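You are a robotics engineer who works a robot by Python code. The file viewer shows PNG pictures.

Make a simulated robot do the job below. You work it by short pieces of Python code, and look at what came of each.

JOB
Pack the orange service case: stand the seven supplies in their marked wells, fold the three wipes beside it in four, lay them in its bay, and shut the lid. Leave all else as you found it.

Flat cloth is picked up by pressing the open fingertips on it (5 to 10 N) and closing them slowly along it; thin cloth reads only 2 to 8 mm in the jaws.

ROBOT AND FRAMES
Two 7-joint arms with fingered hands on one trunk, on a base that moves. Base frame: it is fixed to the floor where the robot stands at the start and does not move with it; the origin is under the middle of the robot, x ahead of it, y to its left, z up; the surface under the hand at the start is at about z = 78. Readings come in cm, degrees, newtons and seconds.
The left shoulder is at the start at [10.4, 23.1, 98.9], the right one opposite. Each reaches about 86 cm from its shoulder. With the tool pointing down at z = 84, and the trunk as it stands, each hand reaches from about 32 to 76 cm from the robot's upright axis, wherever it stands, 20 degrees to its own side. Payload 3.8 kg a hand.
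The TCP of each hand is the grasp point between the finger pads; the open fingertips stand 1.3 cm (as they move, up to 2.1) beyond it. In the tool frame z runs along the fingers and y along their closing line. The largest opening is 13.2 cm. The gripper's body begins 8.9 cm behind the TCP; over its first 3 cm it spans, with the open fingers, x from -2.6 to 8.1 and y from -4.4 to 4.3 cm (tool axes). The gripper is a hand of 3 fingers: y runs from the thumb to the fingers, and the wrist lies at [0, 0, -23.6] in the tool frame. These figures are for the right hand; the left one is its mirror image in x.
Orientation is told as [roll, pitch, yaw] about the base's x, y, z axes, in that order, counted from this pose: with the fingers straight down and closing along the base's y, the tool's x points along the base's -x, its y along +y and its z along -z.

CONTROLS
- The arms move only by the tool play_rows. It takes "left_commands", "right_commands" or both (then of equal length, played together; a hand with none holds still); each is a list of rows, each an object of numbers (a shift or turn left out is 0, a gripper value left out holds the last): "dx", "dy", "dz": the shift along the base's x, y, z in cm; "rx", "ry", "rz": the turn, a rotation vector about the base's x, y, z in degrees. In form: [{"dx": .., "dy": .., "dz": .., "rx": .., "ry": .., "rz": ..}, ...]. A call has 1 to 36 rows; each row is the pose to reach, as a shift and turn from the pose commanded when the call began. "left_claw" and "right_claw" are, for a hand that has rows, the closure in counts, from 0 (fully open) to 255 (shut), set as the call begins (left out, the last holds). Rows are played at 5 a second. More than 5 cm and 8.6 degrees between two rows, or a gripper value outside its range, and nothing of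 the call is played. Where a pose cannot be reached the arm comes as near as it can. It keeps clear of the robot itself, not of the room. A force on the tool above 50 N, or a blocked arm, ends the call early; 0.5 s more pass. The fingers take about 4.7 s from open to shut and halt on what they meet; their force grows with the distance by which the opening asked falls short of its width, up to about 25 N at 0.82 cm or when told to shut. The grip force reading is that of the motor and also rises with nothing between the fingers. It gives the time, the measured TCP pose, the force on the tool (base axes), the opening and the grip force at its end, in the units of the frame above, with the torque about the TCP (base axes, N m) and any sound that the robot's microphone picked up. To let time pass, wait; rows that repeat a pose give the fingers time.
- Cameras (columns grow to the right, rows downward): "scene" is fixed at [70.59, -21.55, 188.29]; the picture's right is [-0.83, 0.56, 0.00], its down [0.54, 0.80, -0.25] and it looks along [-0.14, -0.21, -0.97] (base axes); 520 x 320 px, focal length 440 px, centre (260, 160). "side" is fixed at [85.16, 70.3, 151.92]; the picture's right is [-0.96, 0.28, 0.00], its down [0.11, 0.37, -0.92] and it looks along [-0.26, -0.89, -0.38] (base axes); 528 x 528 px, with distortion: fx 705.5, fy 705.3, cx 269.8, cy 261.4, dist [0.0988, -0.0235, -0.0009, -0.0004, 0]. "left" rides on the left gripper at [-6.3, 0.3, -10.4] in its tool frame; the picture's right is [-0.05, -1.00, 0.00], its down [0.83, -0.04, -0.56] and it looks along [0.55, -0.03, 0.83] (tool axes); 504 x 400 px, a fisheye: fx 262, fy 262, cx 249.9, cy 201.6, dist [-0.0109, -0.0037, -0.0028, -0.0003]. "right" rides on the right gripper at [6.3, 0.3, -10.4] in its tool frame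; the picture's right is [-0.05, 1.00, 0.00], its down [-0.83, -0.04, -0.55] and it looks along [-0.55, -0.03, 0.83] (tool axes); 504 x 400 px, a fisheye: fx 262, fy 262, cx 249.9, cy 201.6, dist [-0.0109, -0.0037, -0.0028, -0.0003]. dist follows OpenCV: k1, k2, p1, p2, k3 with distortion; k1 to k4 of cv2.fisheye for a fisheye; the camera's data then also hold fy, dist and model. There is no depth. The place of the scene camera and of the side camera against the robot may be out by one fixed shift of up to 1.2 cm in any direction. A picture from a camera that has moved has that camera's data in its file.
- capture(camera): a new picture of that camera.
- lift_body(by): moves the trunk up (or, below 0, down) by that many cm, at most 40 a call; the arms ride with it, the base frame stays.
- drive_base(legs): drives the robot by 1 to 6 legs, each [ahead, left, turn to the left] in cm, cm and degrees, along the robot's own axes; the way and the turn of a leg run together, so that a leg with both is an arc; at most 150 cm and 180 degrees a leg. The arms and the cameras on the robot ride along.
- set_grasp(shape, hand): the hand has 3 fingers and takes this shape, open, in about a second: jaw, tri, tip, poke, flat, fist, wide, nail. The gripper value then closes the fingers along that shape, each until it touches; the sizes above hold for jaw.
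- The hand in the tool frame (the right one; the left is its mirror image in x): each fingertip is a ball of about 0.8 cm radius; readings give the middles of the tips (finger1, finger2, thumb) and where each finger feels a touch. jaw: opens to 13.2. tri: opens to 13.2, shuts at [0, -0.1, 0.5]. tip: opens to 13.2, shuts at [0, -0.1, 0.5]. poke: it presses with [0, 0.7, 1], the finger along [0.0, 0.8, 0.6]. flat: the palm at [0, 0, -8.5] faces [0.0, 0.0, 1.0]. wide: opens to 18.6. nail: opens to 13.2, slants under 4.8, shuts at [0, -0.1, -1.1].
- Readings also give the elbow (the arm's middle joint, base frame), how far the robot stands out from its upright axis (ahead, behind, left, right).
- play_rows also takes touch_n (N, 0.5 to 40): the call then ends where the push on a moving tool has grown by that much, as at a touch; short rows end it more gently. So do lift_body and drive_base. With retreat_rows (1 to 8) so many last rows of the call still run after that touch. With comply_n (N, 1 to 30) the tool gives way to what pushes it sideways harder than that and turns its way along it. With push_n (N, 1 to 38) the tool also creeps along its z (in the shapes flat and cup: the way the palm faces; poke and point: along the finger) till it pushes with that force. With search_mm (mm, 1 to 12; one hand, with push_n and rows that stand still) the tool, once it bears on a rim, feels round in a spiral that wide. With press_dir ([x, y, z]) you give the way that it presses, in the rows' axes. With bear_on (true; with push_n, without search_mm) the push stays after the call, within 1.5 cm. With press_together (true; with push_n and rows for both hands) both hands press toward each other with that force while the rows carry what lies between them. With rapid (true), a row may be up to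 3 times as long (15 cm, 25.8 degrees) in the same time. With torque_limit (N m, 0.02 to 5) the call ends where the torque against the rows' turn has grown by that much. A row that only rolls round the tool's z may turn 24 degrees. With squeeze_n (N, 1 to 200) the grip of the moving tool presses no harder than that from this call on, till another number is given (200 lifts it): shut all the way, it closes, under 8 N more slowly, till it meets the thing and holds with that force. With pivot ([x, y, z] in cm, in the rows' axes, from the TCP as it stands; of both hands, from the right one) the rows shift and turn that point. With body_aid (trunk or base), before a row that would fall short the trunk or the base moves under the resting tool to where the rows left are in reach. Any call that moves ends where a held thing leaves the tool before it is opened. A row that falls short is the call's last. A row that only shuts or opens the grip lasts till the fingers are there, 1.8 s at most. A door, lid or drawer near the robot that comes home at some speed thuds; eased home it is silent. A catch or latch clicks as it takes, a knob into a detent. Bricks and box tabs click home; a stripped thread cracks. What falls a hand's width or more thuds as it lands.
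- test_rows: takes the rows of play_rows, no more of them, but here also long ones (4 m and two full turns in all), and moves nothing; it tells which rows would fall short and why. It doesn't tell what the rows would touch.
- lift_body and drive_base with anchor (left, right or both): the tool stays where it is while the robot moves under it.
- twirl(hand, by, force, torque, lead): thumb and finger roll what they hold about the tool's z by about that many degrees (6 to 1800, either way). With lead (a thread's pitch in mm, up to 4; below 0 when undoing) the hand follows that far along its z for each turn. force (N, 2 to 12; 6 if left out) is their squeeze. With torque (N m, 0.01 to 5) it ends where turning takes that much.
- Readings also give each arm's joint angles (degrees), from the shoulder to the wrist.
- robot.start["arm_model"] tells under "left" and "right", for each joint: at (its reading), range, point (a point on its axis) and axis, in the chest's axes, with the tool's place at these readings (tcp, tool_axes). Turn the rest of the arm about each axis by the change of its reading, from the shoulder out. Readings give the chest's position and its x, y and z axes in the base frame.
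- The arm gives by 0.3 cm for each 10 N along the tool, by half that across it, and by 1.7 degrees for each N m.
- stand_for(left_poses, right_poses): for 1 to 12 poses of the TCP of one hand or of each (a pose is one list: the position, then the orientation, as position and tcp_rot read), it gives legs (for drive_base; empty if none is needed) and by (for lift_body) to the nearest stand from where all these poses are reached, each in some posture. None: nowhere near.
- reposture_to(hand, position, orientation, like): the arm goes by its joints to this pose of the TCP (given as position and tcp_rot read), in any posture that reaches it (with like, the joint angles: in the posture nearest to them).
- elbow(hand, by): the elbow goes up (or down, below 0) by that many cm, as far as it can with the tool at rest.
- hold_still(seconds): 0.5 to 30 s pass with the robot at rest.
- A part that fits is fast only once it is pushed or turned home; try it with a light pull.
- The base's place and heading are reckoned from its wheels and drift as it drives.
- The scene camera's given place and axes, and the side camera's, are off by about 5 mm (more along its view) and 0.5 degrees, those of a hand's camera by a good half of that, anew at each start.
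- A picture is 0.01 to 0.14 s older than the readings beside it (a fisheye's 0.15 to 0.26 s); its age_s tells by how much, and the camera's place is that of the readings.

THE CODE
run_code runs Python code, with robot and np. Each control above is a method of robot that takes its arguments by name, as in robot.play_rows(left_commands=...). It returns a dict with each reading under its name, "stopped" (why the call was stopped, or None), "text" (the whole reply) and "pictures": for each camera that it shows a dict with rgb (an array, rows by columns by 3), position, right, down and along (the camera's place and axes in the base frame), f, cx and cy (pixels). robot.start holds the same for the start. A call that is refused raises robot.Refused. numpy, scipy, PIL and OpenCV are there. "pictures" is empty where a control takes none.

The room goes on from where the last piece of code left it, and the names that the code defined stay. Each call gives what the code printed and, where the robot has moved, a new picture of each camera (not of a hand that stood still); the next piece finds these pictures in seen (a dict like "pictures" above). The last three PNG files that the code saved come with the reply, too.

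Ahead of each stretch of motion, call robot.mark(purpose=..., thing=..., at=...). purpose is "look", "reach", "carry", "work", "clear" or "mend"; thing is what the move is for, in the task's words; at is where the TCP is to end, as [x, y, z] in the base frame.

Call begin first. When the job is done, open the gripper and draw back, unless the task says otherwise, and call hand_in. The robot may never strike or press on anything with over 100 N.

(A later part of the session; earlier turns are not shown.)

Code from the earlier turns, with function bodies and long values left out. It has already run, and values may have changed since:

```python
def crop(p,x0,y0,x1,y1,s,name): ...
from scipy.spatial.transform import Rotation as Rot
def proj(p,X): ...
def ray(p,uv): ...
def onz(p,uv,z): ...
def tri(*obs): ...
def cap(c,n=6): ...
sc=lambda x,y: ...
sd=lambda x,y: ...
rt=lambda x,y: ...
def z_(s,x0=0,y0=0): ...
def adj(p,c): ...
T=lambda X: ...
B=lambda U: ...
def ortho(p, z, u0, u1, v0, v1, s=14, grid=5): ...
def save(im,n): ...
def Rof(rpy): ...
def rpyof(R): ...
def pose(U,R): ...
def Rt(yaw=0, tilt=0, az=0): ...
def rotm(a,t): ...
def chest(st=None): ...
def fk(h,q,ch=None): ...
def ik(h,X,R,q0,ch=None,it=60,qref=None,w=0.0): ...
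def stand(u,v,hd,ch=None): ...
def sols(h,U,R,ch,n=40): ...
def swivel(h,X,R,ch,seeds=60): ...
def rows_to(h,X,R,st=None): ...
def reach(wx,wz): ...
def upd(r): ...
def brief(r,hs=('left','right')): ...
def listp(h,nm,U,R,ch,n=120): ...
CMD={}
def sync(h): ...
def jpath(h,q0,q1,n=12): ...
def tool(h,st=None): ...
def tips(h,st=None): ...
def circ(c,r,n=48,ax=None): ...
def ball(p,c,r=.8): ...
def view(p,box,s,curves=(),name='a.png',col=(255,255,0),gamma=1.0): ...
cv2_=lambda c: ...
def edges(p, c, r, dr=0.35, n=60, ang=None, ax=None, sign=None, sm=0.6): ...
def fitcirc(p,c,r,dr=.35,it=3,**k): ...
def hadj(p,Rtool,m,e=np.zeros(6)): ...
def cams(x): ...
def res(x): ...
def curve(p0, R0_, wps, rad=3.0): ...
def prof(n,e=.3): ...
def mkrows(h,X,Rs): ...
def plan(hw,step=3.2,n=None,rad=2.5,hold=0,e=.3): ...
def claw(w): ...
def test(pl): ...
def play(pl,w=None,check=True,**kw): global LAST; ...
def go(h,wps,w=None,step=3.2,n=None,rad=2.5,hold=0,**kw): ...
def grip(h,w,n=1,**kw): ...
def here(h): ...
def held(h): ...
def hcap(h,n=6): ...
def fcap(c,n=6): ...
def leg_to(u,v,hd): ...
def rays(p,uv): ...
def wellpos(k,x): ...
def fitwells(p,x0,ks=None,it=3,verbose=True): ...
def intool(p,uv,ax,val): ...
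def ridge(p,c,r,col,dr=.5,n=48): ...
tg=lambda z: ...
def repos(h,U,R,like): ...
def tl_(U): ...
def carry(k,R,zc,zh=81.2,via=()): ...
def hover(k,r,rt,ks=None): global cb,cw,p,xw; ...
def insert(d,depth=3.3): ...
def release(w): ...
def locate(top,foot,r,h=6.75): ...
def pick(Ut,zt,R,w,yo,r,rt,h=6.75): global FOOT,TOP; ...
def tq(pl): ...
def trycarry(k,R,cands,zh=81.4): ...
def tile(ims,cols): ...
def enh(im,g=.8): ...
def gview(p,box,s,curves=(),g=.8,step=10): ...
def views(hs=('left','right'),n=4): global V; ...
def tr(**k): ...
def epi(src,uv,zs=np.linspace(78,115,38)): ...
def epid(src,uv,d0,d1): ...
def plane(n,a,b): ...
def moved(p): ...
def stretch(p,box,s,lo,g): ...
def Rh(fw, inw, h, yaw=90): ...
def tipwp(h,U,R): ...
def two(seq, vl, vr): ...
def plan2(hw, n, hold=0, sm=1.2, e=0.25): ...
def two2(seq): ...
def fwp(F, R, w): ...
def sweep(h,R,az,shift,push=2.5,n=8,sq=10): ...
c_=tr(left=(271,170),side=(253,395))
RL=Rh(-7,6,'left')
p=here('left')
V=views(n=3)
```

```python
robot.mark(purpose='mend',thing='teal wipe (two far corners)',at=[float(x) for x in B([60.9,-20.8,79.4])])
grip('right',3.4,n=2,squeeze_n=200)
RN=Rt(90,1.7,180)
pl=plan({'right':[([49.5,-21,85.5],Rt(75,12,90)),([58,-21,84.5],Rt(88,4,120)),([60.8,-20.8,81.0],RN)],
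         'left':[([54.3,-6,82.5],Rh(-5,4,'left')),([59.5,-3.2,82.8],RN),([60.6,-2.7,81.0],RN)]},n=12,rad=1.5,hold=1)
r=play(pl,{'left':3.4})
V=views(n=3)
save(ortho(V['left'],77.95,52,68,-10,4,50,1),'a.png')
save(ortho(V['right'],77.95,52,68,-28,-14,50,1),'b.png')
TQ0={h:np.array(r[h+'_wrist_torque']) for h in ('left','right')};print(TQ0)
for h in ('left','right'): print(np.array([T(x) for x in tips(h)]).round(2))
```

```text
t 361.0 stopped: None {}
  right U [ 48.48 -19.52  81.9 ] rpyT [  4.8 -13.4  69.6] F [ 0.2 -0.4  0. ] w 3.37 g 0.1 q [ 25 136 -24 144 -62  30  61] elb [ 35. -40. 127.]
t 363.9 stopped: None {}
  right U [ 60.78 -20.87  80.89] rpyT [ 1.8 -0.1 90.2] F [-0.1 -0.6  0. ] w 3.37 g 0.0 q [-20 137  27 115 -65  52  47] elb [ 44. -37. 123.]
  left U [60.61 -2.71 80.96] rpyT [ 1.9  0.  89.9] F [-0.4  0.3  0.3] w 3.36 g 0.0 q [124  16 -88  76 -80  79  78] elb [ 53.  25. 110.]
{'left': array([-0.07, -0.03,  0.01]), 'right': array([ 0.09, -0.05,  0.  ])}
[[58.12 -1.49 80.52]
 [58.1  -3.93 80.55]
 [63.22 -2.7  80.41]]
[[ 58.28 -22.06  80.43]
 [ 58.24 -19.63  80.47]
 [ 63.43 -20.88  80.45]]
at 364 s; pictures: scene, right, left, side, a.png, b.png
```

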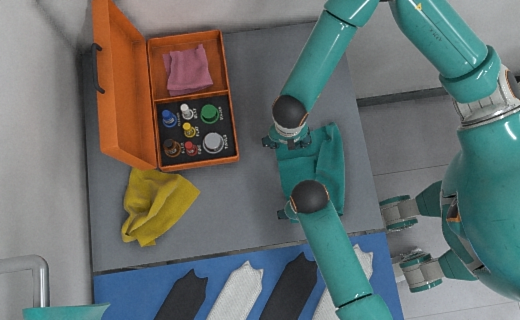

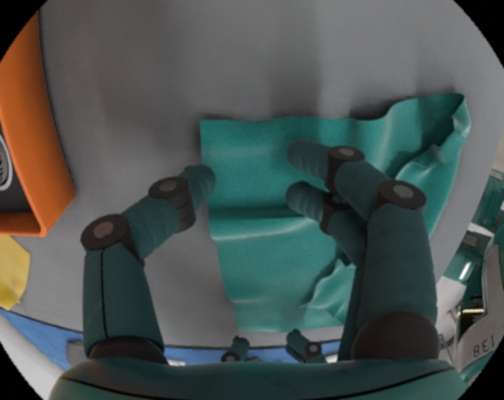

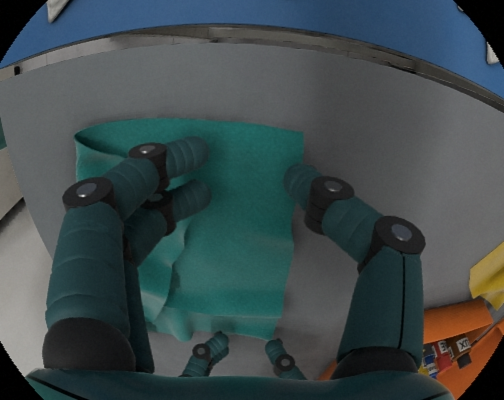

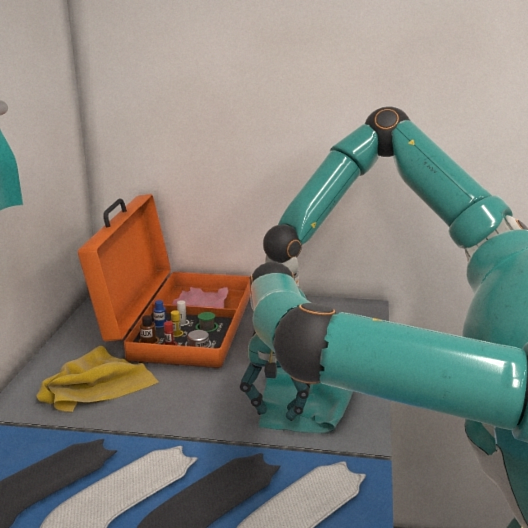

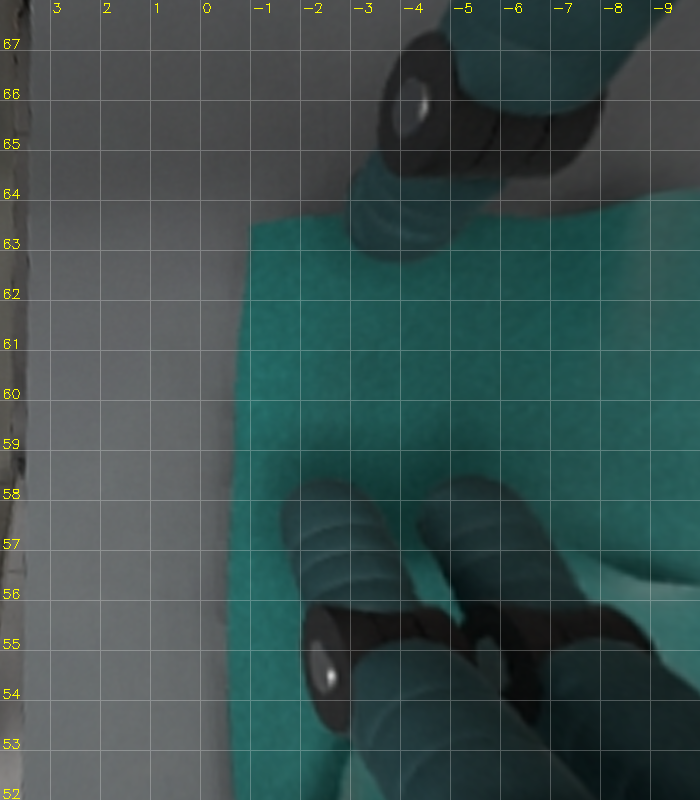

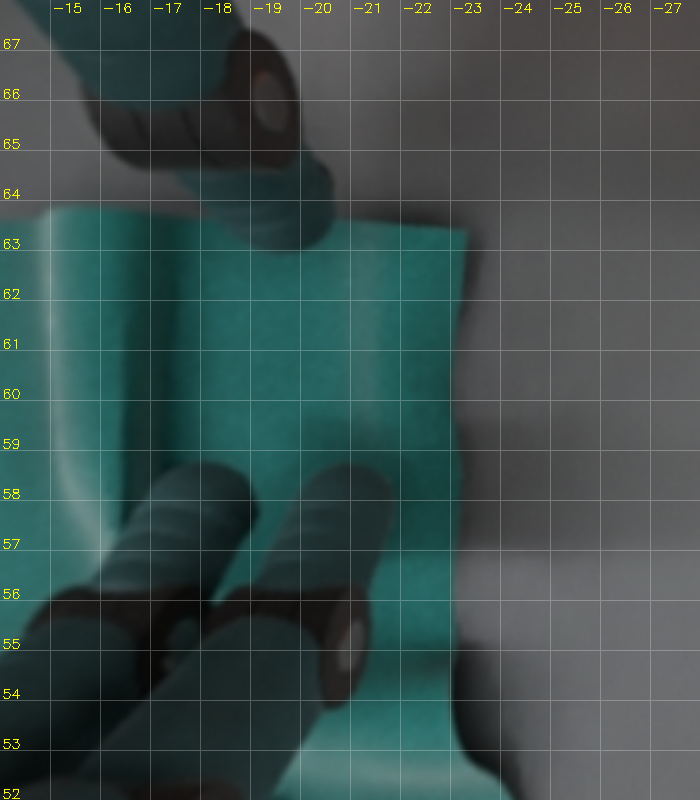

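```python
RNL=Rt(90,0.9,180)
r=play(plan({'left':[([60.55,-2.7,79.6],RNL)],'right':[([60.35,-21.2,79.7],RN)]},n=4))
TQ0={h:np.array(r[h+'_wrist_torque']) for h in ('left','right')}
r=play({h:(np.array([CMD[h][0]]*4),Rot.from_matrix([CMD[h][1]]*4)) for h in ('left','right')},check=False,push_n=5,bear_on=True)
for h in ('left','right'):
    t=T(np.array(r[h+'_wrist_torque'])-TQ0[h]);F=r[h+'_mean force'][2]
    print(h,'load centre du,dv',(-t[1]/F*100).round(1),(t[0]/F*100).round(1),F);print(np.array([T(x) for x in tips(h)]).round(2))
```

```text
t 365.2 stopped: None {}
  left U [60.55 -2.74 79.5 ] rpyT [ 1.4 -0.  89.8] F [-0.2  0.   0.8] w 3.36 g 0.0 q [123  16 -88  77 -82  78  78] elb [ 53.  25. 109.]
  right U [ 60.31 -21.24  79.61] rpyT [ 1.8 -0.2 90.2] F [ 0.3 -0.1 -0.3] w 3.37 g 0.0 q [-23 135  29 116 -68  51  49] elb [ 44. -38. 121.]
t 366.2 stopped: None {}
  left U [60.52 -2.75 79.26] rpyT [ 1.1  0.1 89.9] F [0.5 0.5 6.5] w 3.44 g 0.2 q [123  16 -89  77 -82  77  79] elb [ 53.  25. 109.]
  right U [ 60.34 -21.24  79.25] rpyT [ 1.4 -0.2 90.1] F [ 0.  -1.4  6.1] w 3.42 g 0.1 q [-24 135  29 116 -69  50  49] elb [ 44. -38. 121.]
left load centre du,dv 5.6 1.1 2.87
[[58.04 -1.54 78.79]
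 [58.01 -3.98 78.82]
 [63.13 -2.75 78.75]]
right load centre du,dv 8.5 0.6 2.65
[[ 57.84 -22.43  78.77]
 [ 57.81 -20.    78.82]
 [ 62.81 -21.15  78.82]]
at 366 s; pictures: scene, right, left, side
```

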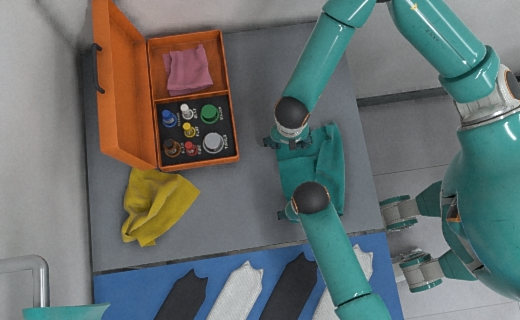

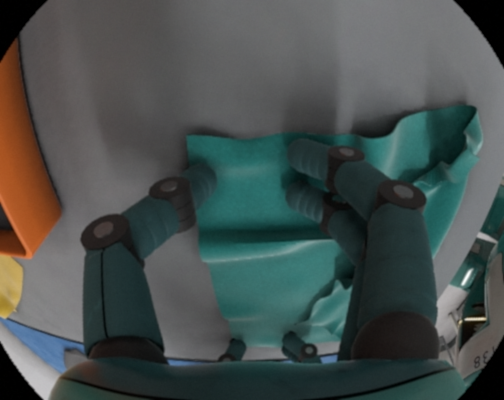

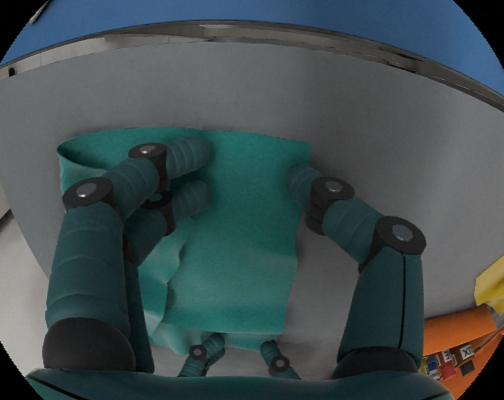

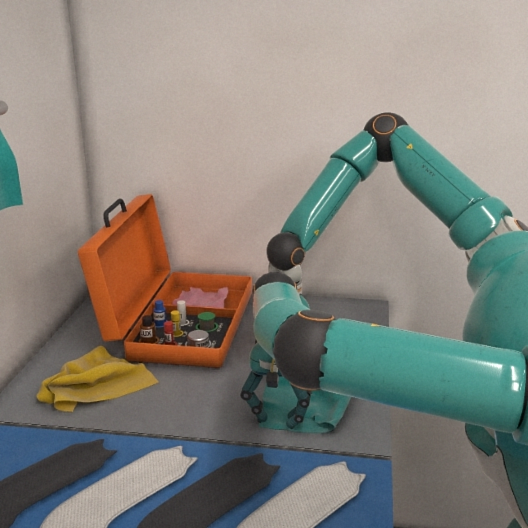

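```python
RNL=Rt(90,0.2,0);RN=Rt(90,0.3,180)
def loadc(r,hs=('left','right')):
    for h in hs:
        t=T(np.array(r[h+'_wrist_torque'])-TQ0[h]);F=r[h+'_ft_force'][2]
        print(h,'load centre du,dv',(-t[1]/F*100).round(1),(t[0]/F*100).round(1),F,np.array([T(x) for x in tips(h)])[:,2].round(2))
r=play({h:(np.array([CMD[h][0]]*4),Rot.from_matrix([R_]*4)) for h,R_ in (('left',RNL),('right',RN))},check=False,push_n=5,bear_on=True)
loadc(r)
```

```text
t 367.4 stopped: None {}
  left U [60.5  -2.74 79.25] rpyT [ 0.1  0.2 89.9] F [-0.2  0.   4.8] w 3.46 g 0.1 q [123  16 -89  78 -83  77  80] elb [ 53.  25. 109.]
  right U [ 60.29 -21.22  79.25] rpyT [ 0.5  0.1 90.1] F [-1.2 -1.2  5.7] w 3.42 g 0.1 q [-23 135  28 117 -71  50  51] elb [ 44. -38. 122.]
left load centre du,dv -2.6 0.6 4.8 [78.73 78.77 78.79]
right load centre du,dv -0.7 -0.1 5.7 [78.73 78.77 78.75]
at 367 s; pictures: scene, side
```

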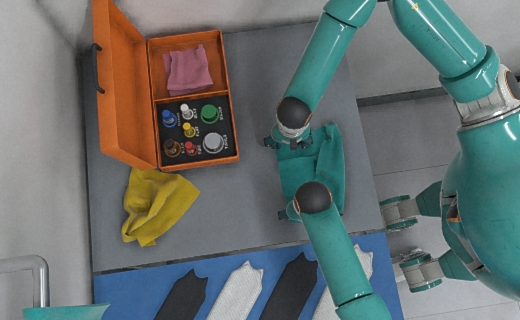

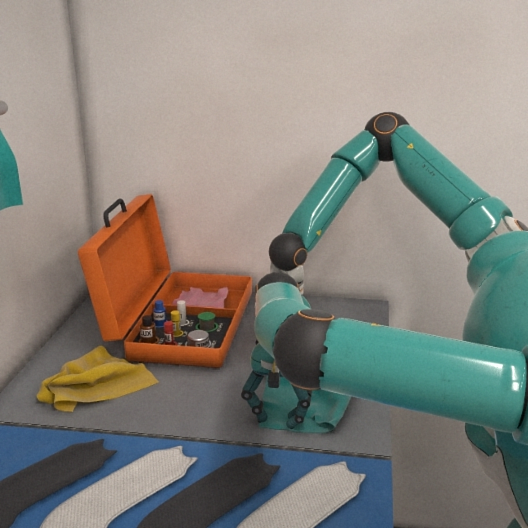

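```python
RNL=Rt(90,0.6,180);RN=Rt(90,0.8,180)
r=play({h:(np.array([CMD[h][0]]*8),Rot.from_matrix([R_]*8)) for h,R_ in (('left',RNL),('right',RN))},{'left':0,'right':0},check=False,push_n=4.5,squeeze_n=13)
V=views(n=3)
save(tile([gview(V['left'],(140,80,360,280),2.5,(),0.55,20),gview(V['right'],(140,80,360,280),2.5,(),0.55,20)],2),'a.png')
save(gview(V['side'],(230,360,360,440),7,(),0.55,20),'b.png')
for h in ('left','right'): print(np.array([T(x) for x in tips(h)]).round(2))
```

```text
t 369.5 stopped: None {}
  left U [60.52 -2.72 79.33] rpyT [ 0.5 -0.2 90. ] F [-0.4  0.7  5.4] w 0.0 g 13.1 q [123  16 -89  78 -82  77  80] elb [ 53.  25. 109.]
  right U [ 60.3  -21.22  79.16] rpyT [ 0.9  0.  90.1] F [ 0.3 -0.3  1. ] w 0.37 g 13.3 q [-23 135  29 116 -70  50  50] elb [ 44. -38. 121.]
[[58.85 -1.52 78.94]
 [59.8  -3.88 78.74]
 [60.95 -2.73 78.94]]
[[ 60.39 -22.5   78.85]
 [ 60.6  -20.12  78.95]
 [ 61.72 -21.21  78.93]]
at 370 s; pictures: scene, right, left, side, a.png, b.png
```

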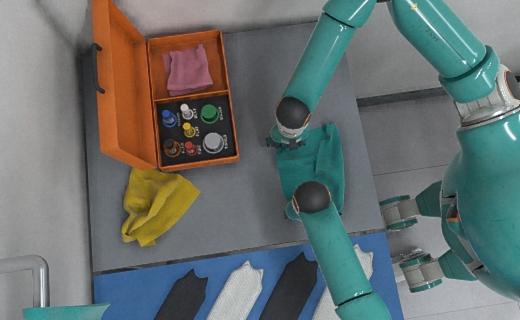

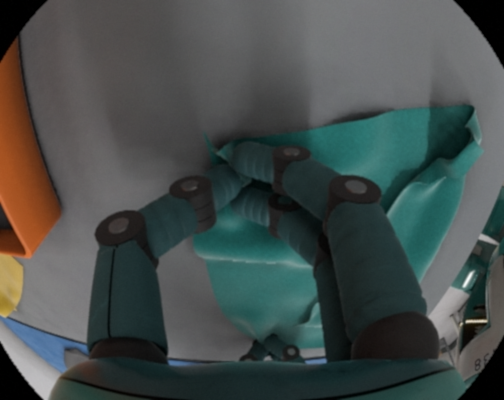

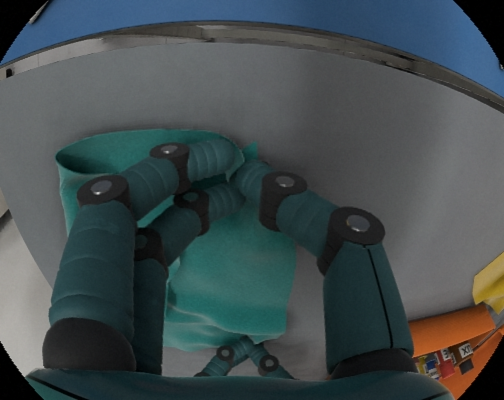

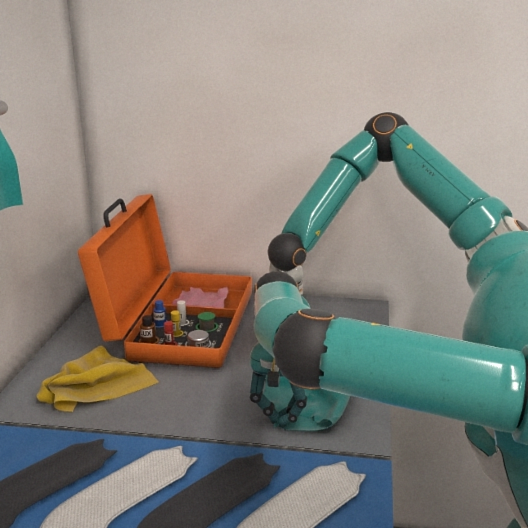

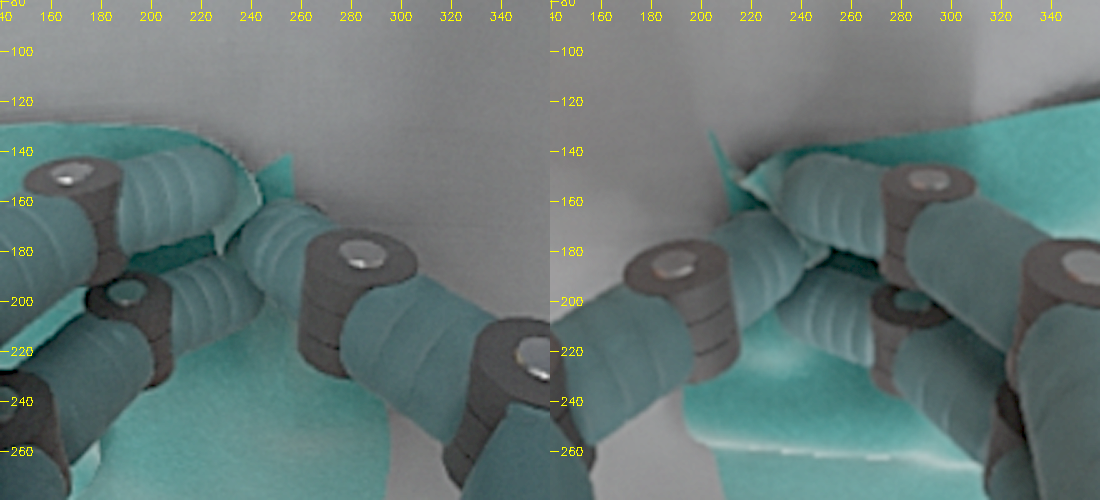

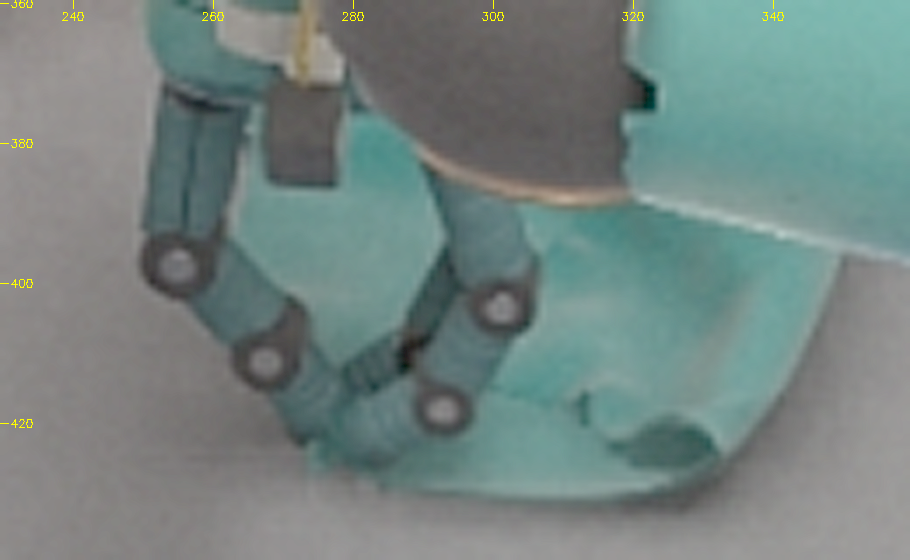

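```python
robot.mark(purpose='work',thing='teal wipe (lift and spread)',at=[float(x) for x in B([64.5,-21,100])])
r=play(plan({'left':[([60.5,-2.7,79.6],RNL)],'right':[([60.3,-21.2,79.5],RN)]},n=2,hold=1),{'left':0,'right':0},squeeze_n=13)
hw=two2([([60.3,-2.4,85],(0,3),[60.6,-21.3,85],(0,5))])
r=play(plan2(hw,6,hold=1))
V=views(n=3)
save(tile([gview(V['left'],(120,60,380,360),2,(),0.55,20),gview(V['right'],(120,60,380,360),2,(),0.55,20)],2),'a.png')
save(gview(V['side'],(230,340,360,440),7,(),0.55,20),'b.png')
for h in ('left','right'): print(np.array([T(x) for x in tips(h)]).round(2))
hw=two2([([61.5,-2,93],(0,5),[61.5,-21.3,93],(3,12)),([64.5,-1.7,101],(0,6),[64.5,-21.2,101],(5,20))])
print(test(plan2(hw,14,hold=1)))
```

```text
t 370.8 stopped: None {}
  left U [60.54 -2.71 79.36] rpyT [ 0.5 -0.3 90. ] F [-0.2  0.2  0.9] w 0.0 g 13.0 q [123  16 -89  78 -82  77  80] elb [ 53.  25. 109.]
  right U [ 60.25 -21.23  79.43] rpyT [ 1.   0.  90.1] F [-0.1 -0.3 -0.3] w 0.2 g 13.0 q [-23 135  29 117 -70  50  50] elb [ 44. -38. 122.]
t 372.4 stopped: None {}
  left U [60.32 -2.4  85.3 ] rpyT [-0.1  2.9 90. ] F [-0.1  0.3  0. ] w 0.0 g 13.1 q [127  21 -84  83 -80  79  81] elb [ 53.  27. 112.]
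  right U [ 60.6  -21.39  85.46] rpyT [-0.  -4.9 89.9] F [-0.1 -0.5 -0.4] w 0.2 g 13.2 q [-11 125  29 117 -66  61  45] elb [ 40. -41. 121.]
[[59.19 -1.23 85.1 ]
 [59.56 -3.61 84.81]
 [60.64 -2.42 84.87]]
[[ 60.64 -22.67  84.9 ]
 [ 61.02 -20.22  85.3 ]
 [ 62.03 -21.38  85.25]]
True
at 372 s; pictures: scene, right, left, side, a.png, b.png
```

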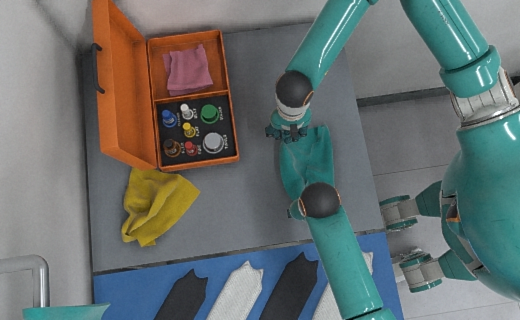

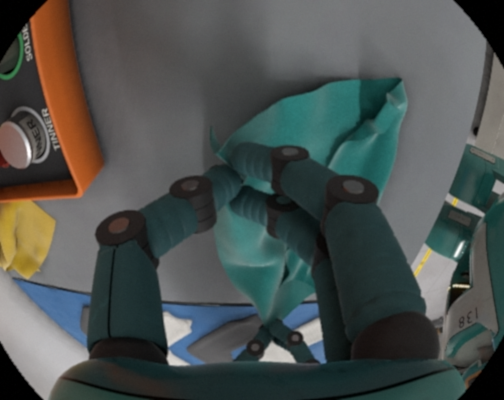

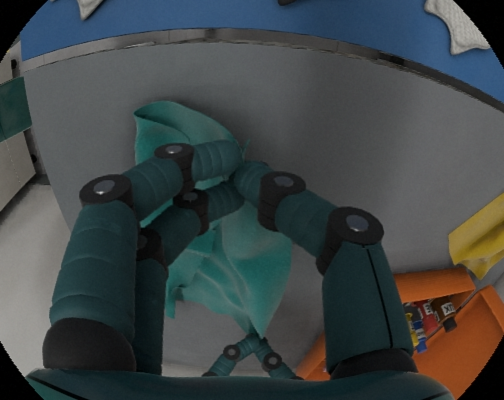

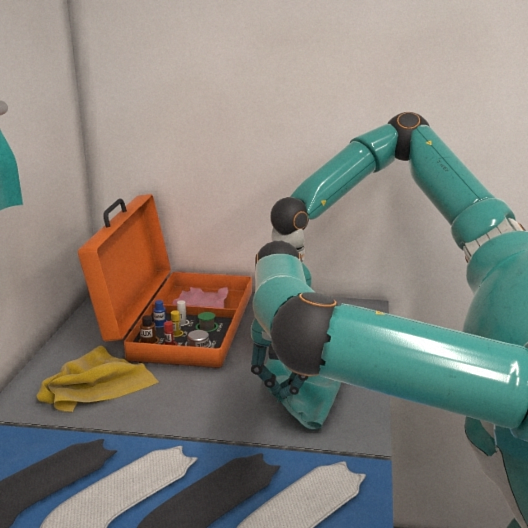

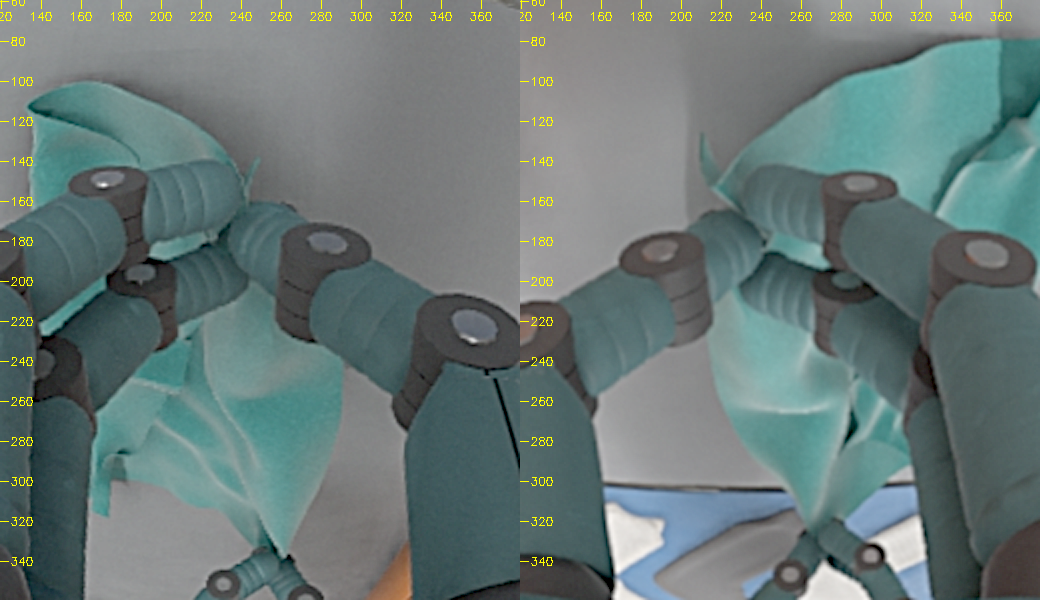

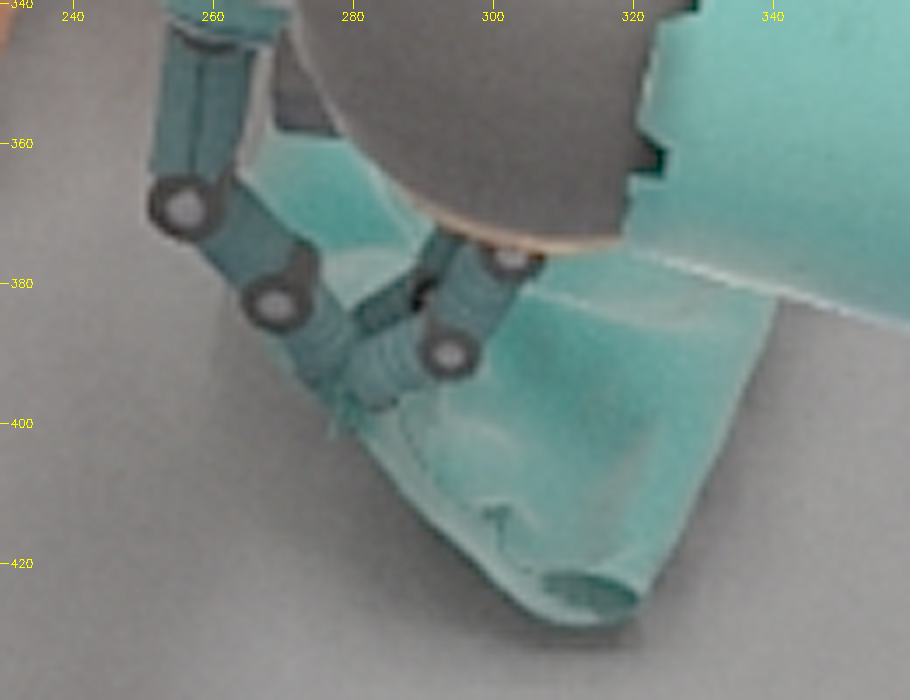

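```python
r=play(plan2(hw,14,hold=2))
V=views(n=3)
save(tile([gview(V['left'],(120,0,380,360),2,(),0.55,20),gview(V['right'],(120,0,380,360),2,(),0.55,20)],2),'a.png')
save(gview(V['side'],(180,240,340,430),5,(),0.55,20),'b.png')
save(gview(V['scene'],(220,90,340,250),6,(),0.6,20),'c.png')
```

```text
t 376.0 stopped: None {}
  left U [ 64.49  -1.67 101.34] rpyT [-0.2  5.9 89.6] F [-0.2  0.1  0.2] w 0.0 g 12.4 q [138  23 -75  66 -70  93  68] elb [ 51.  27. 119.]
  right U [ 64.47 -21.43 101.45] rpyT [ -4.8 -19.6  90.8] F [-0.3 -0.4  0. ] w 0.2 g 13.1 q [  5 117  36 101 -50  80  34] elb [ 37. -44. 120.]
at 376 s; pictures: scene, right, left, side, a.png, b.png, c.png
```

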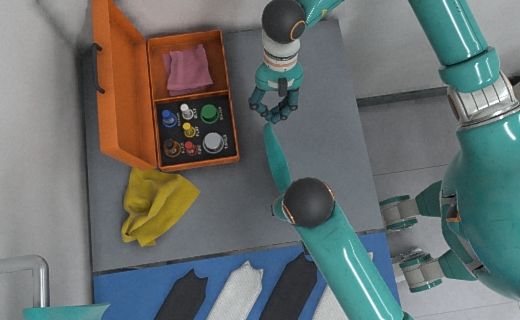

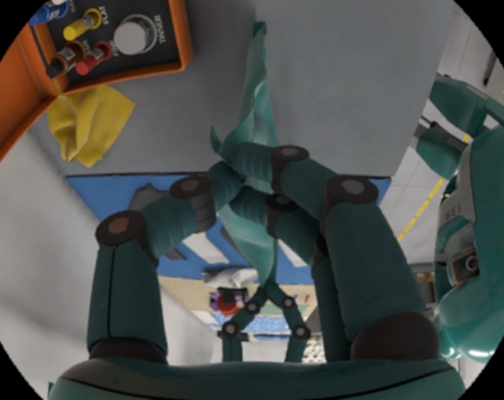

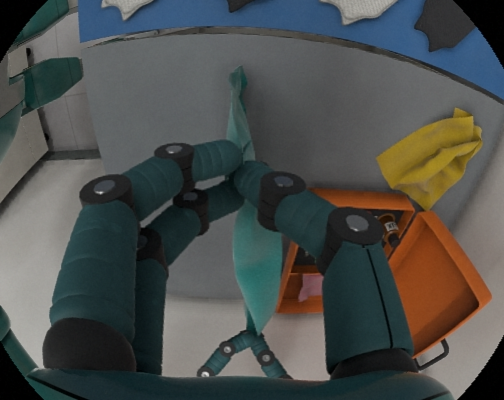

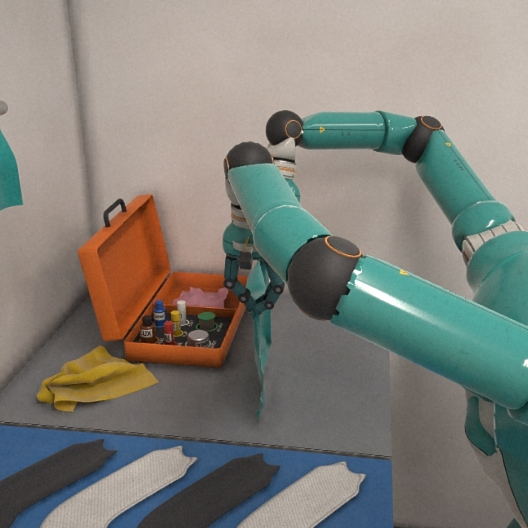

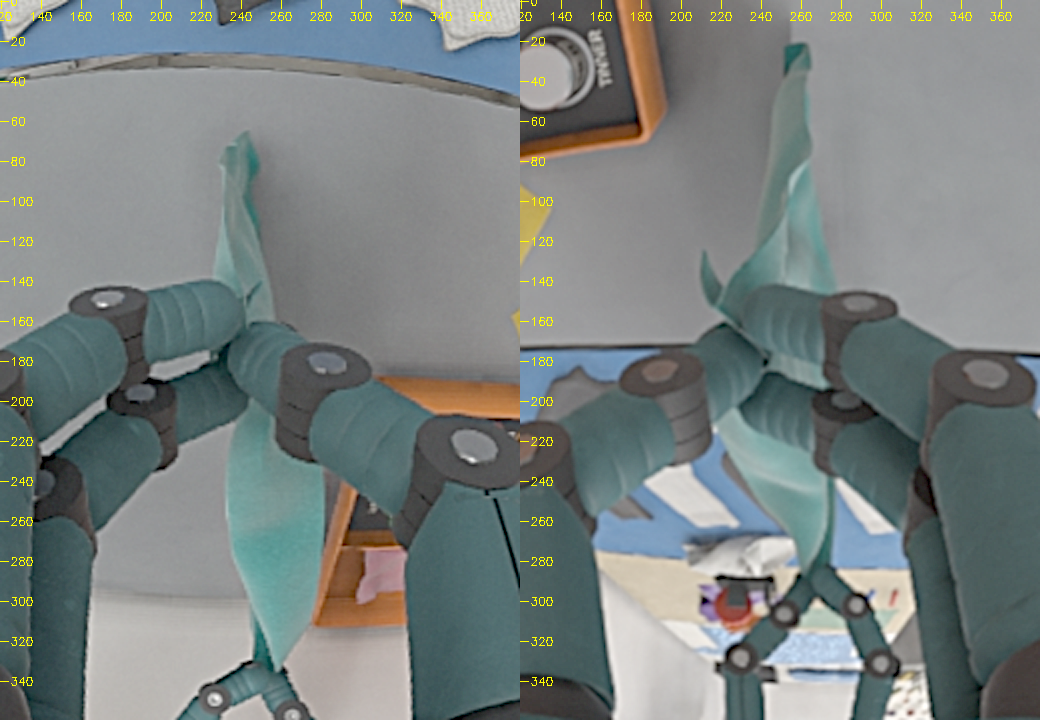

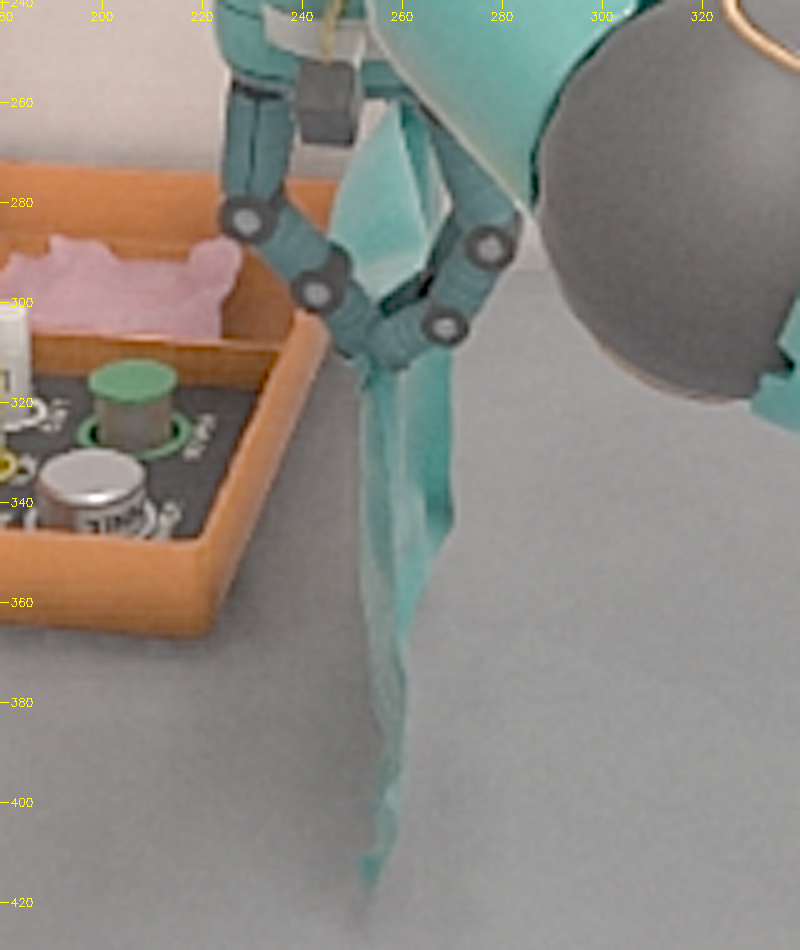

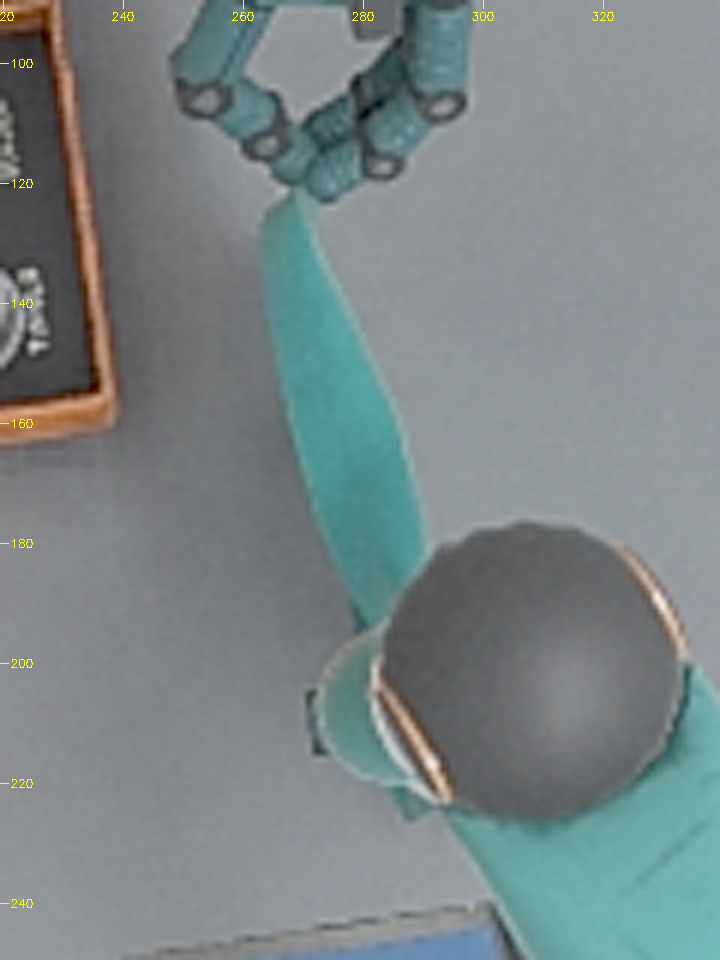

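```python
print('LB',tr(left=(243,66),side=(253,421)))
print('RB',tr(right=(263,22),side=(270,343)))
save(gview(V['right'],(220,0,300,110),8,(epid('side',(270,343),115,135),),0.55,10),'a.png')
for h in ('left','right'): print(np.array([T(x) for x in tips(h)]).round(2))
hw=two2([([64.3,-1.6,98.6],(0,5),[64.0,-21.3,98.8],(5,18)),([62.5,-1.6,96.6],(-5,4),[62.2,-21.3,96.8],(3,18)),([49.5,-1.6,87],(-10,2),[49.2,-21.3,87.2],(-5,20))])
print(test(plan2(hw,22,hold=1,sm=1.5)))
```

```text
LB (array([64.05, -0.42, 78.91]), [0.36, 0.36])
RB (array([ 64.54, -23.57,  81.25]), [0.28, 0.28])
[[ 63.37  -0.51 101.08]
 [ 63.72  -2.9  100.91]
 [ 64.81  -1.71 100.91]]
[[ 64.56 -22.53 100.59]
 [ 64.89 -20.26 101.63]
 [ 65.91 -21.38 101.37]]
True
at 377 s; pictures: scene, side, a.png
```

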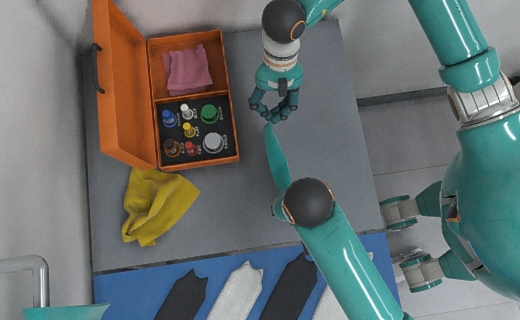

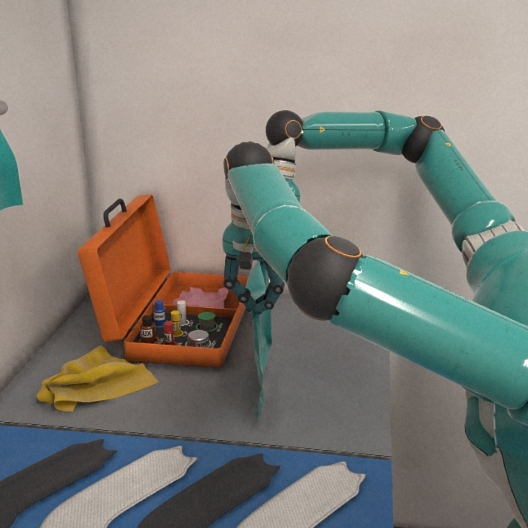

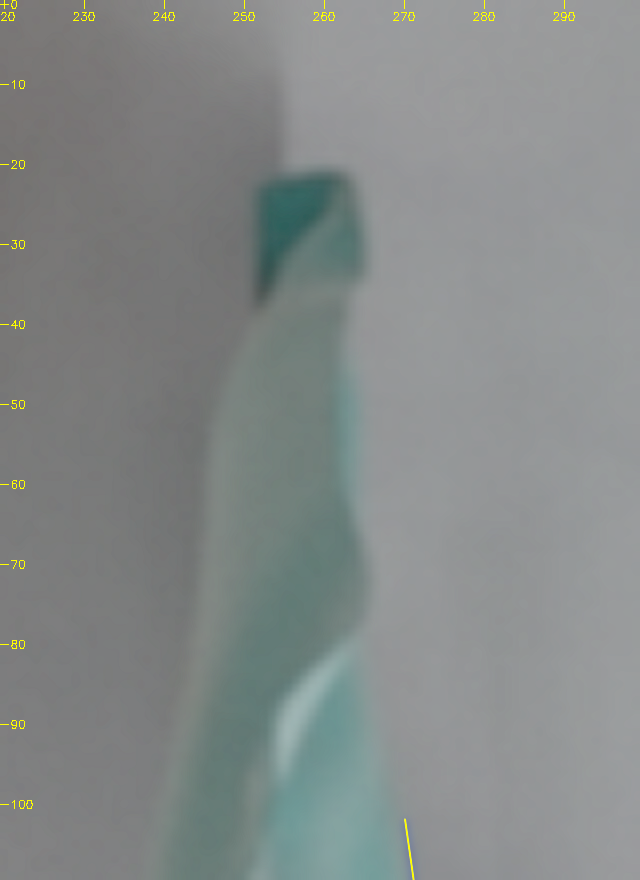

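```python
robot.mark(purpose='work',thing='teal wipe (lay the lower half)',at=[float(x) for x in B([49,-21,88.5])])
hw=two2([([64.5,-1.5,99.6],(0,5),[63.6,-21.3,99.0],(5,18)),([62.5,-1.5,97.8],(-4,4),[61.6,-21.3,97.2],(3,18)),([49.8,-1.5,88.4],(-8,2),[48.9,-21.3,87.8],(-3,20))])
r=play(plan2(hw,22,hold=1,sm=1.5))
V=views(n=3)
save(ortho(V['scene'],78,42,75,-30,8,22,5),'a.png')
save(tile([gview(V['left'],(120,20,460,370),1.6,(),0.6,40),gview(V['right'],(40,20,380,370),1.6,(),0.6,40)],2),'b.png')
```

```text
t 382.1 stopped: None {}
  left U [49.96 -1.45 88.67] rpyT [ 7.6  2.2 90. ] F [-0.3  0.2  0.1] w 0.0 g 12.9 q [128  25 -80  99 -72  82  93] elb [ 52.  29. 114.]
  right U [ 48.96 -21.49  88.23] rpyT [  3.3 -19.9  89.2] F [-0.4 -0.1  0.2] w 0.2 g 12.8 q [ -4  85  42 135 -69  88  50] elb [ 29. -50. 104.]
at 382 s; pictures: scene, right, left, side, a.png, b.png
```

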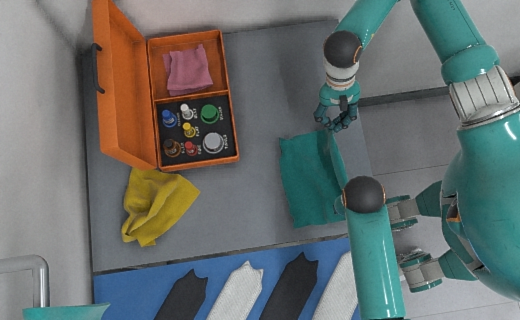

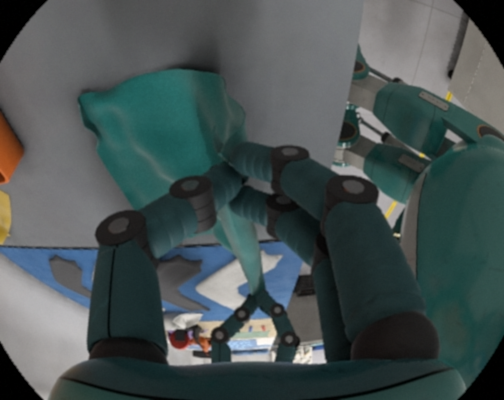

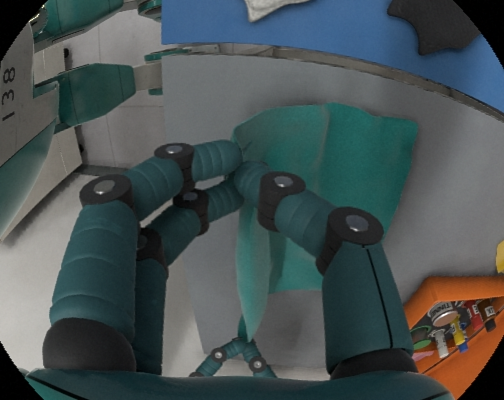

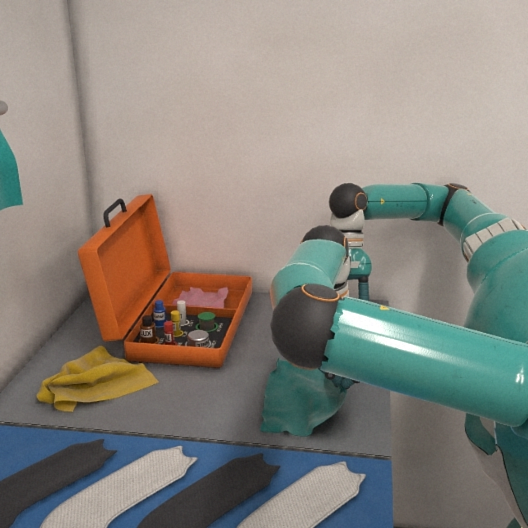

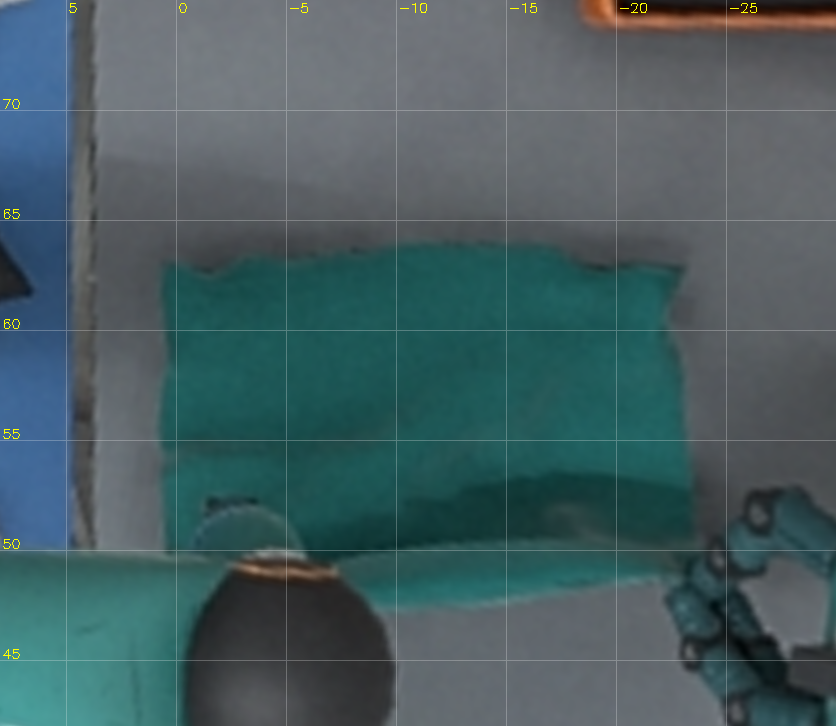

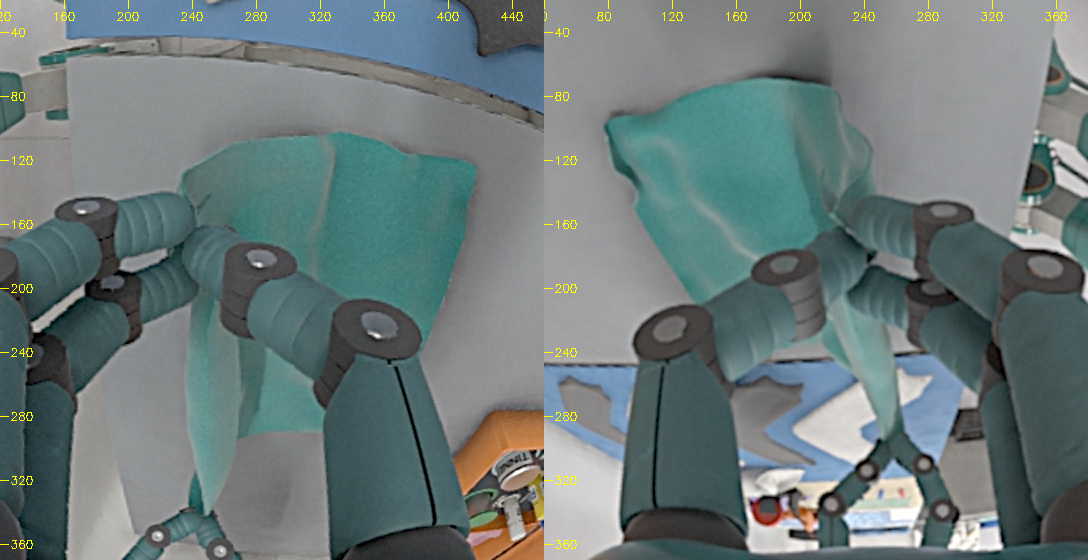

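```python
robot.mark(purpose='work',thing='teal wipe (first fold)',at=[float(x) for x in B([58.8,-21.3,80.3])])
hw=two2([([53,-1.4,87.0],(-10,3),[52.2,-21.3,86.8],(-7,15)),([57.3,-1.3,84.2],(-12,3),[56.2,-21.3,84.2],(-11,8)),([60.0,-1.3,79.9],(-14,2),[58.7,-21.3,79.9],(-14,2))])
r=play(plan2(hw,14,hold=1,sm=1.5))
V=views(n=3)
save(ortho(V['scene'],78,42,75,-30,8,22,5),'a.png')
save(gview(V['left'],(40,60,380,370),3,(),0.6,20),'b.png')
save(gview(V['right'],(100,40,460,370),2.8,(),0.6,20),'c.png')
```

```text
t 385.4 stopped: None {}
  left U [60.13 -1.31 80.19] rpyT [13.6  1.8 90.2] F [-0.3  0.1  0.5] w 0.0 g 13.1 q [119  16 -84  68 -73  85  68] elb [ 53.  26. 107.]
  right U [ 58.86 -21.36  80.36] rpyT [13.8 -1.8 89.8] F [-0.2 -0.7  0.2] w 0.2 g 13.1 q [-28 138  31 107 -52  60  36] elb [ 45. -36. 121.]
at 385 s; pictures: scene, right, left, side, a.png, b.png, c.png
```

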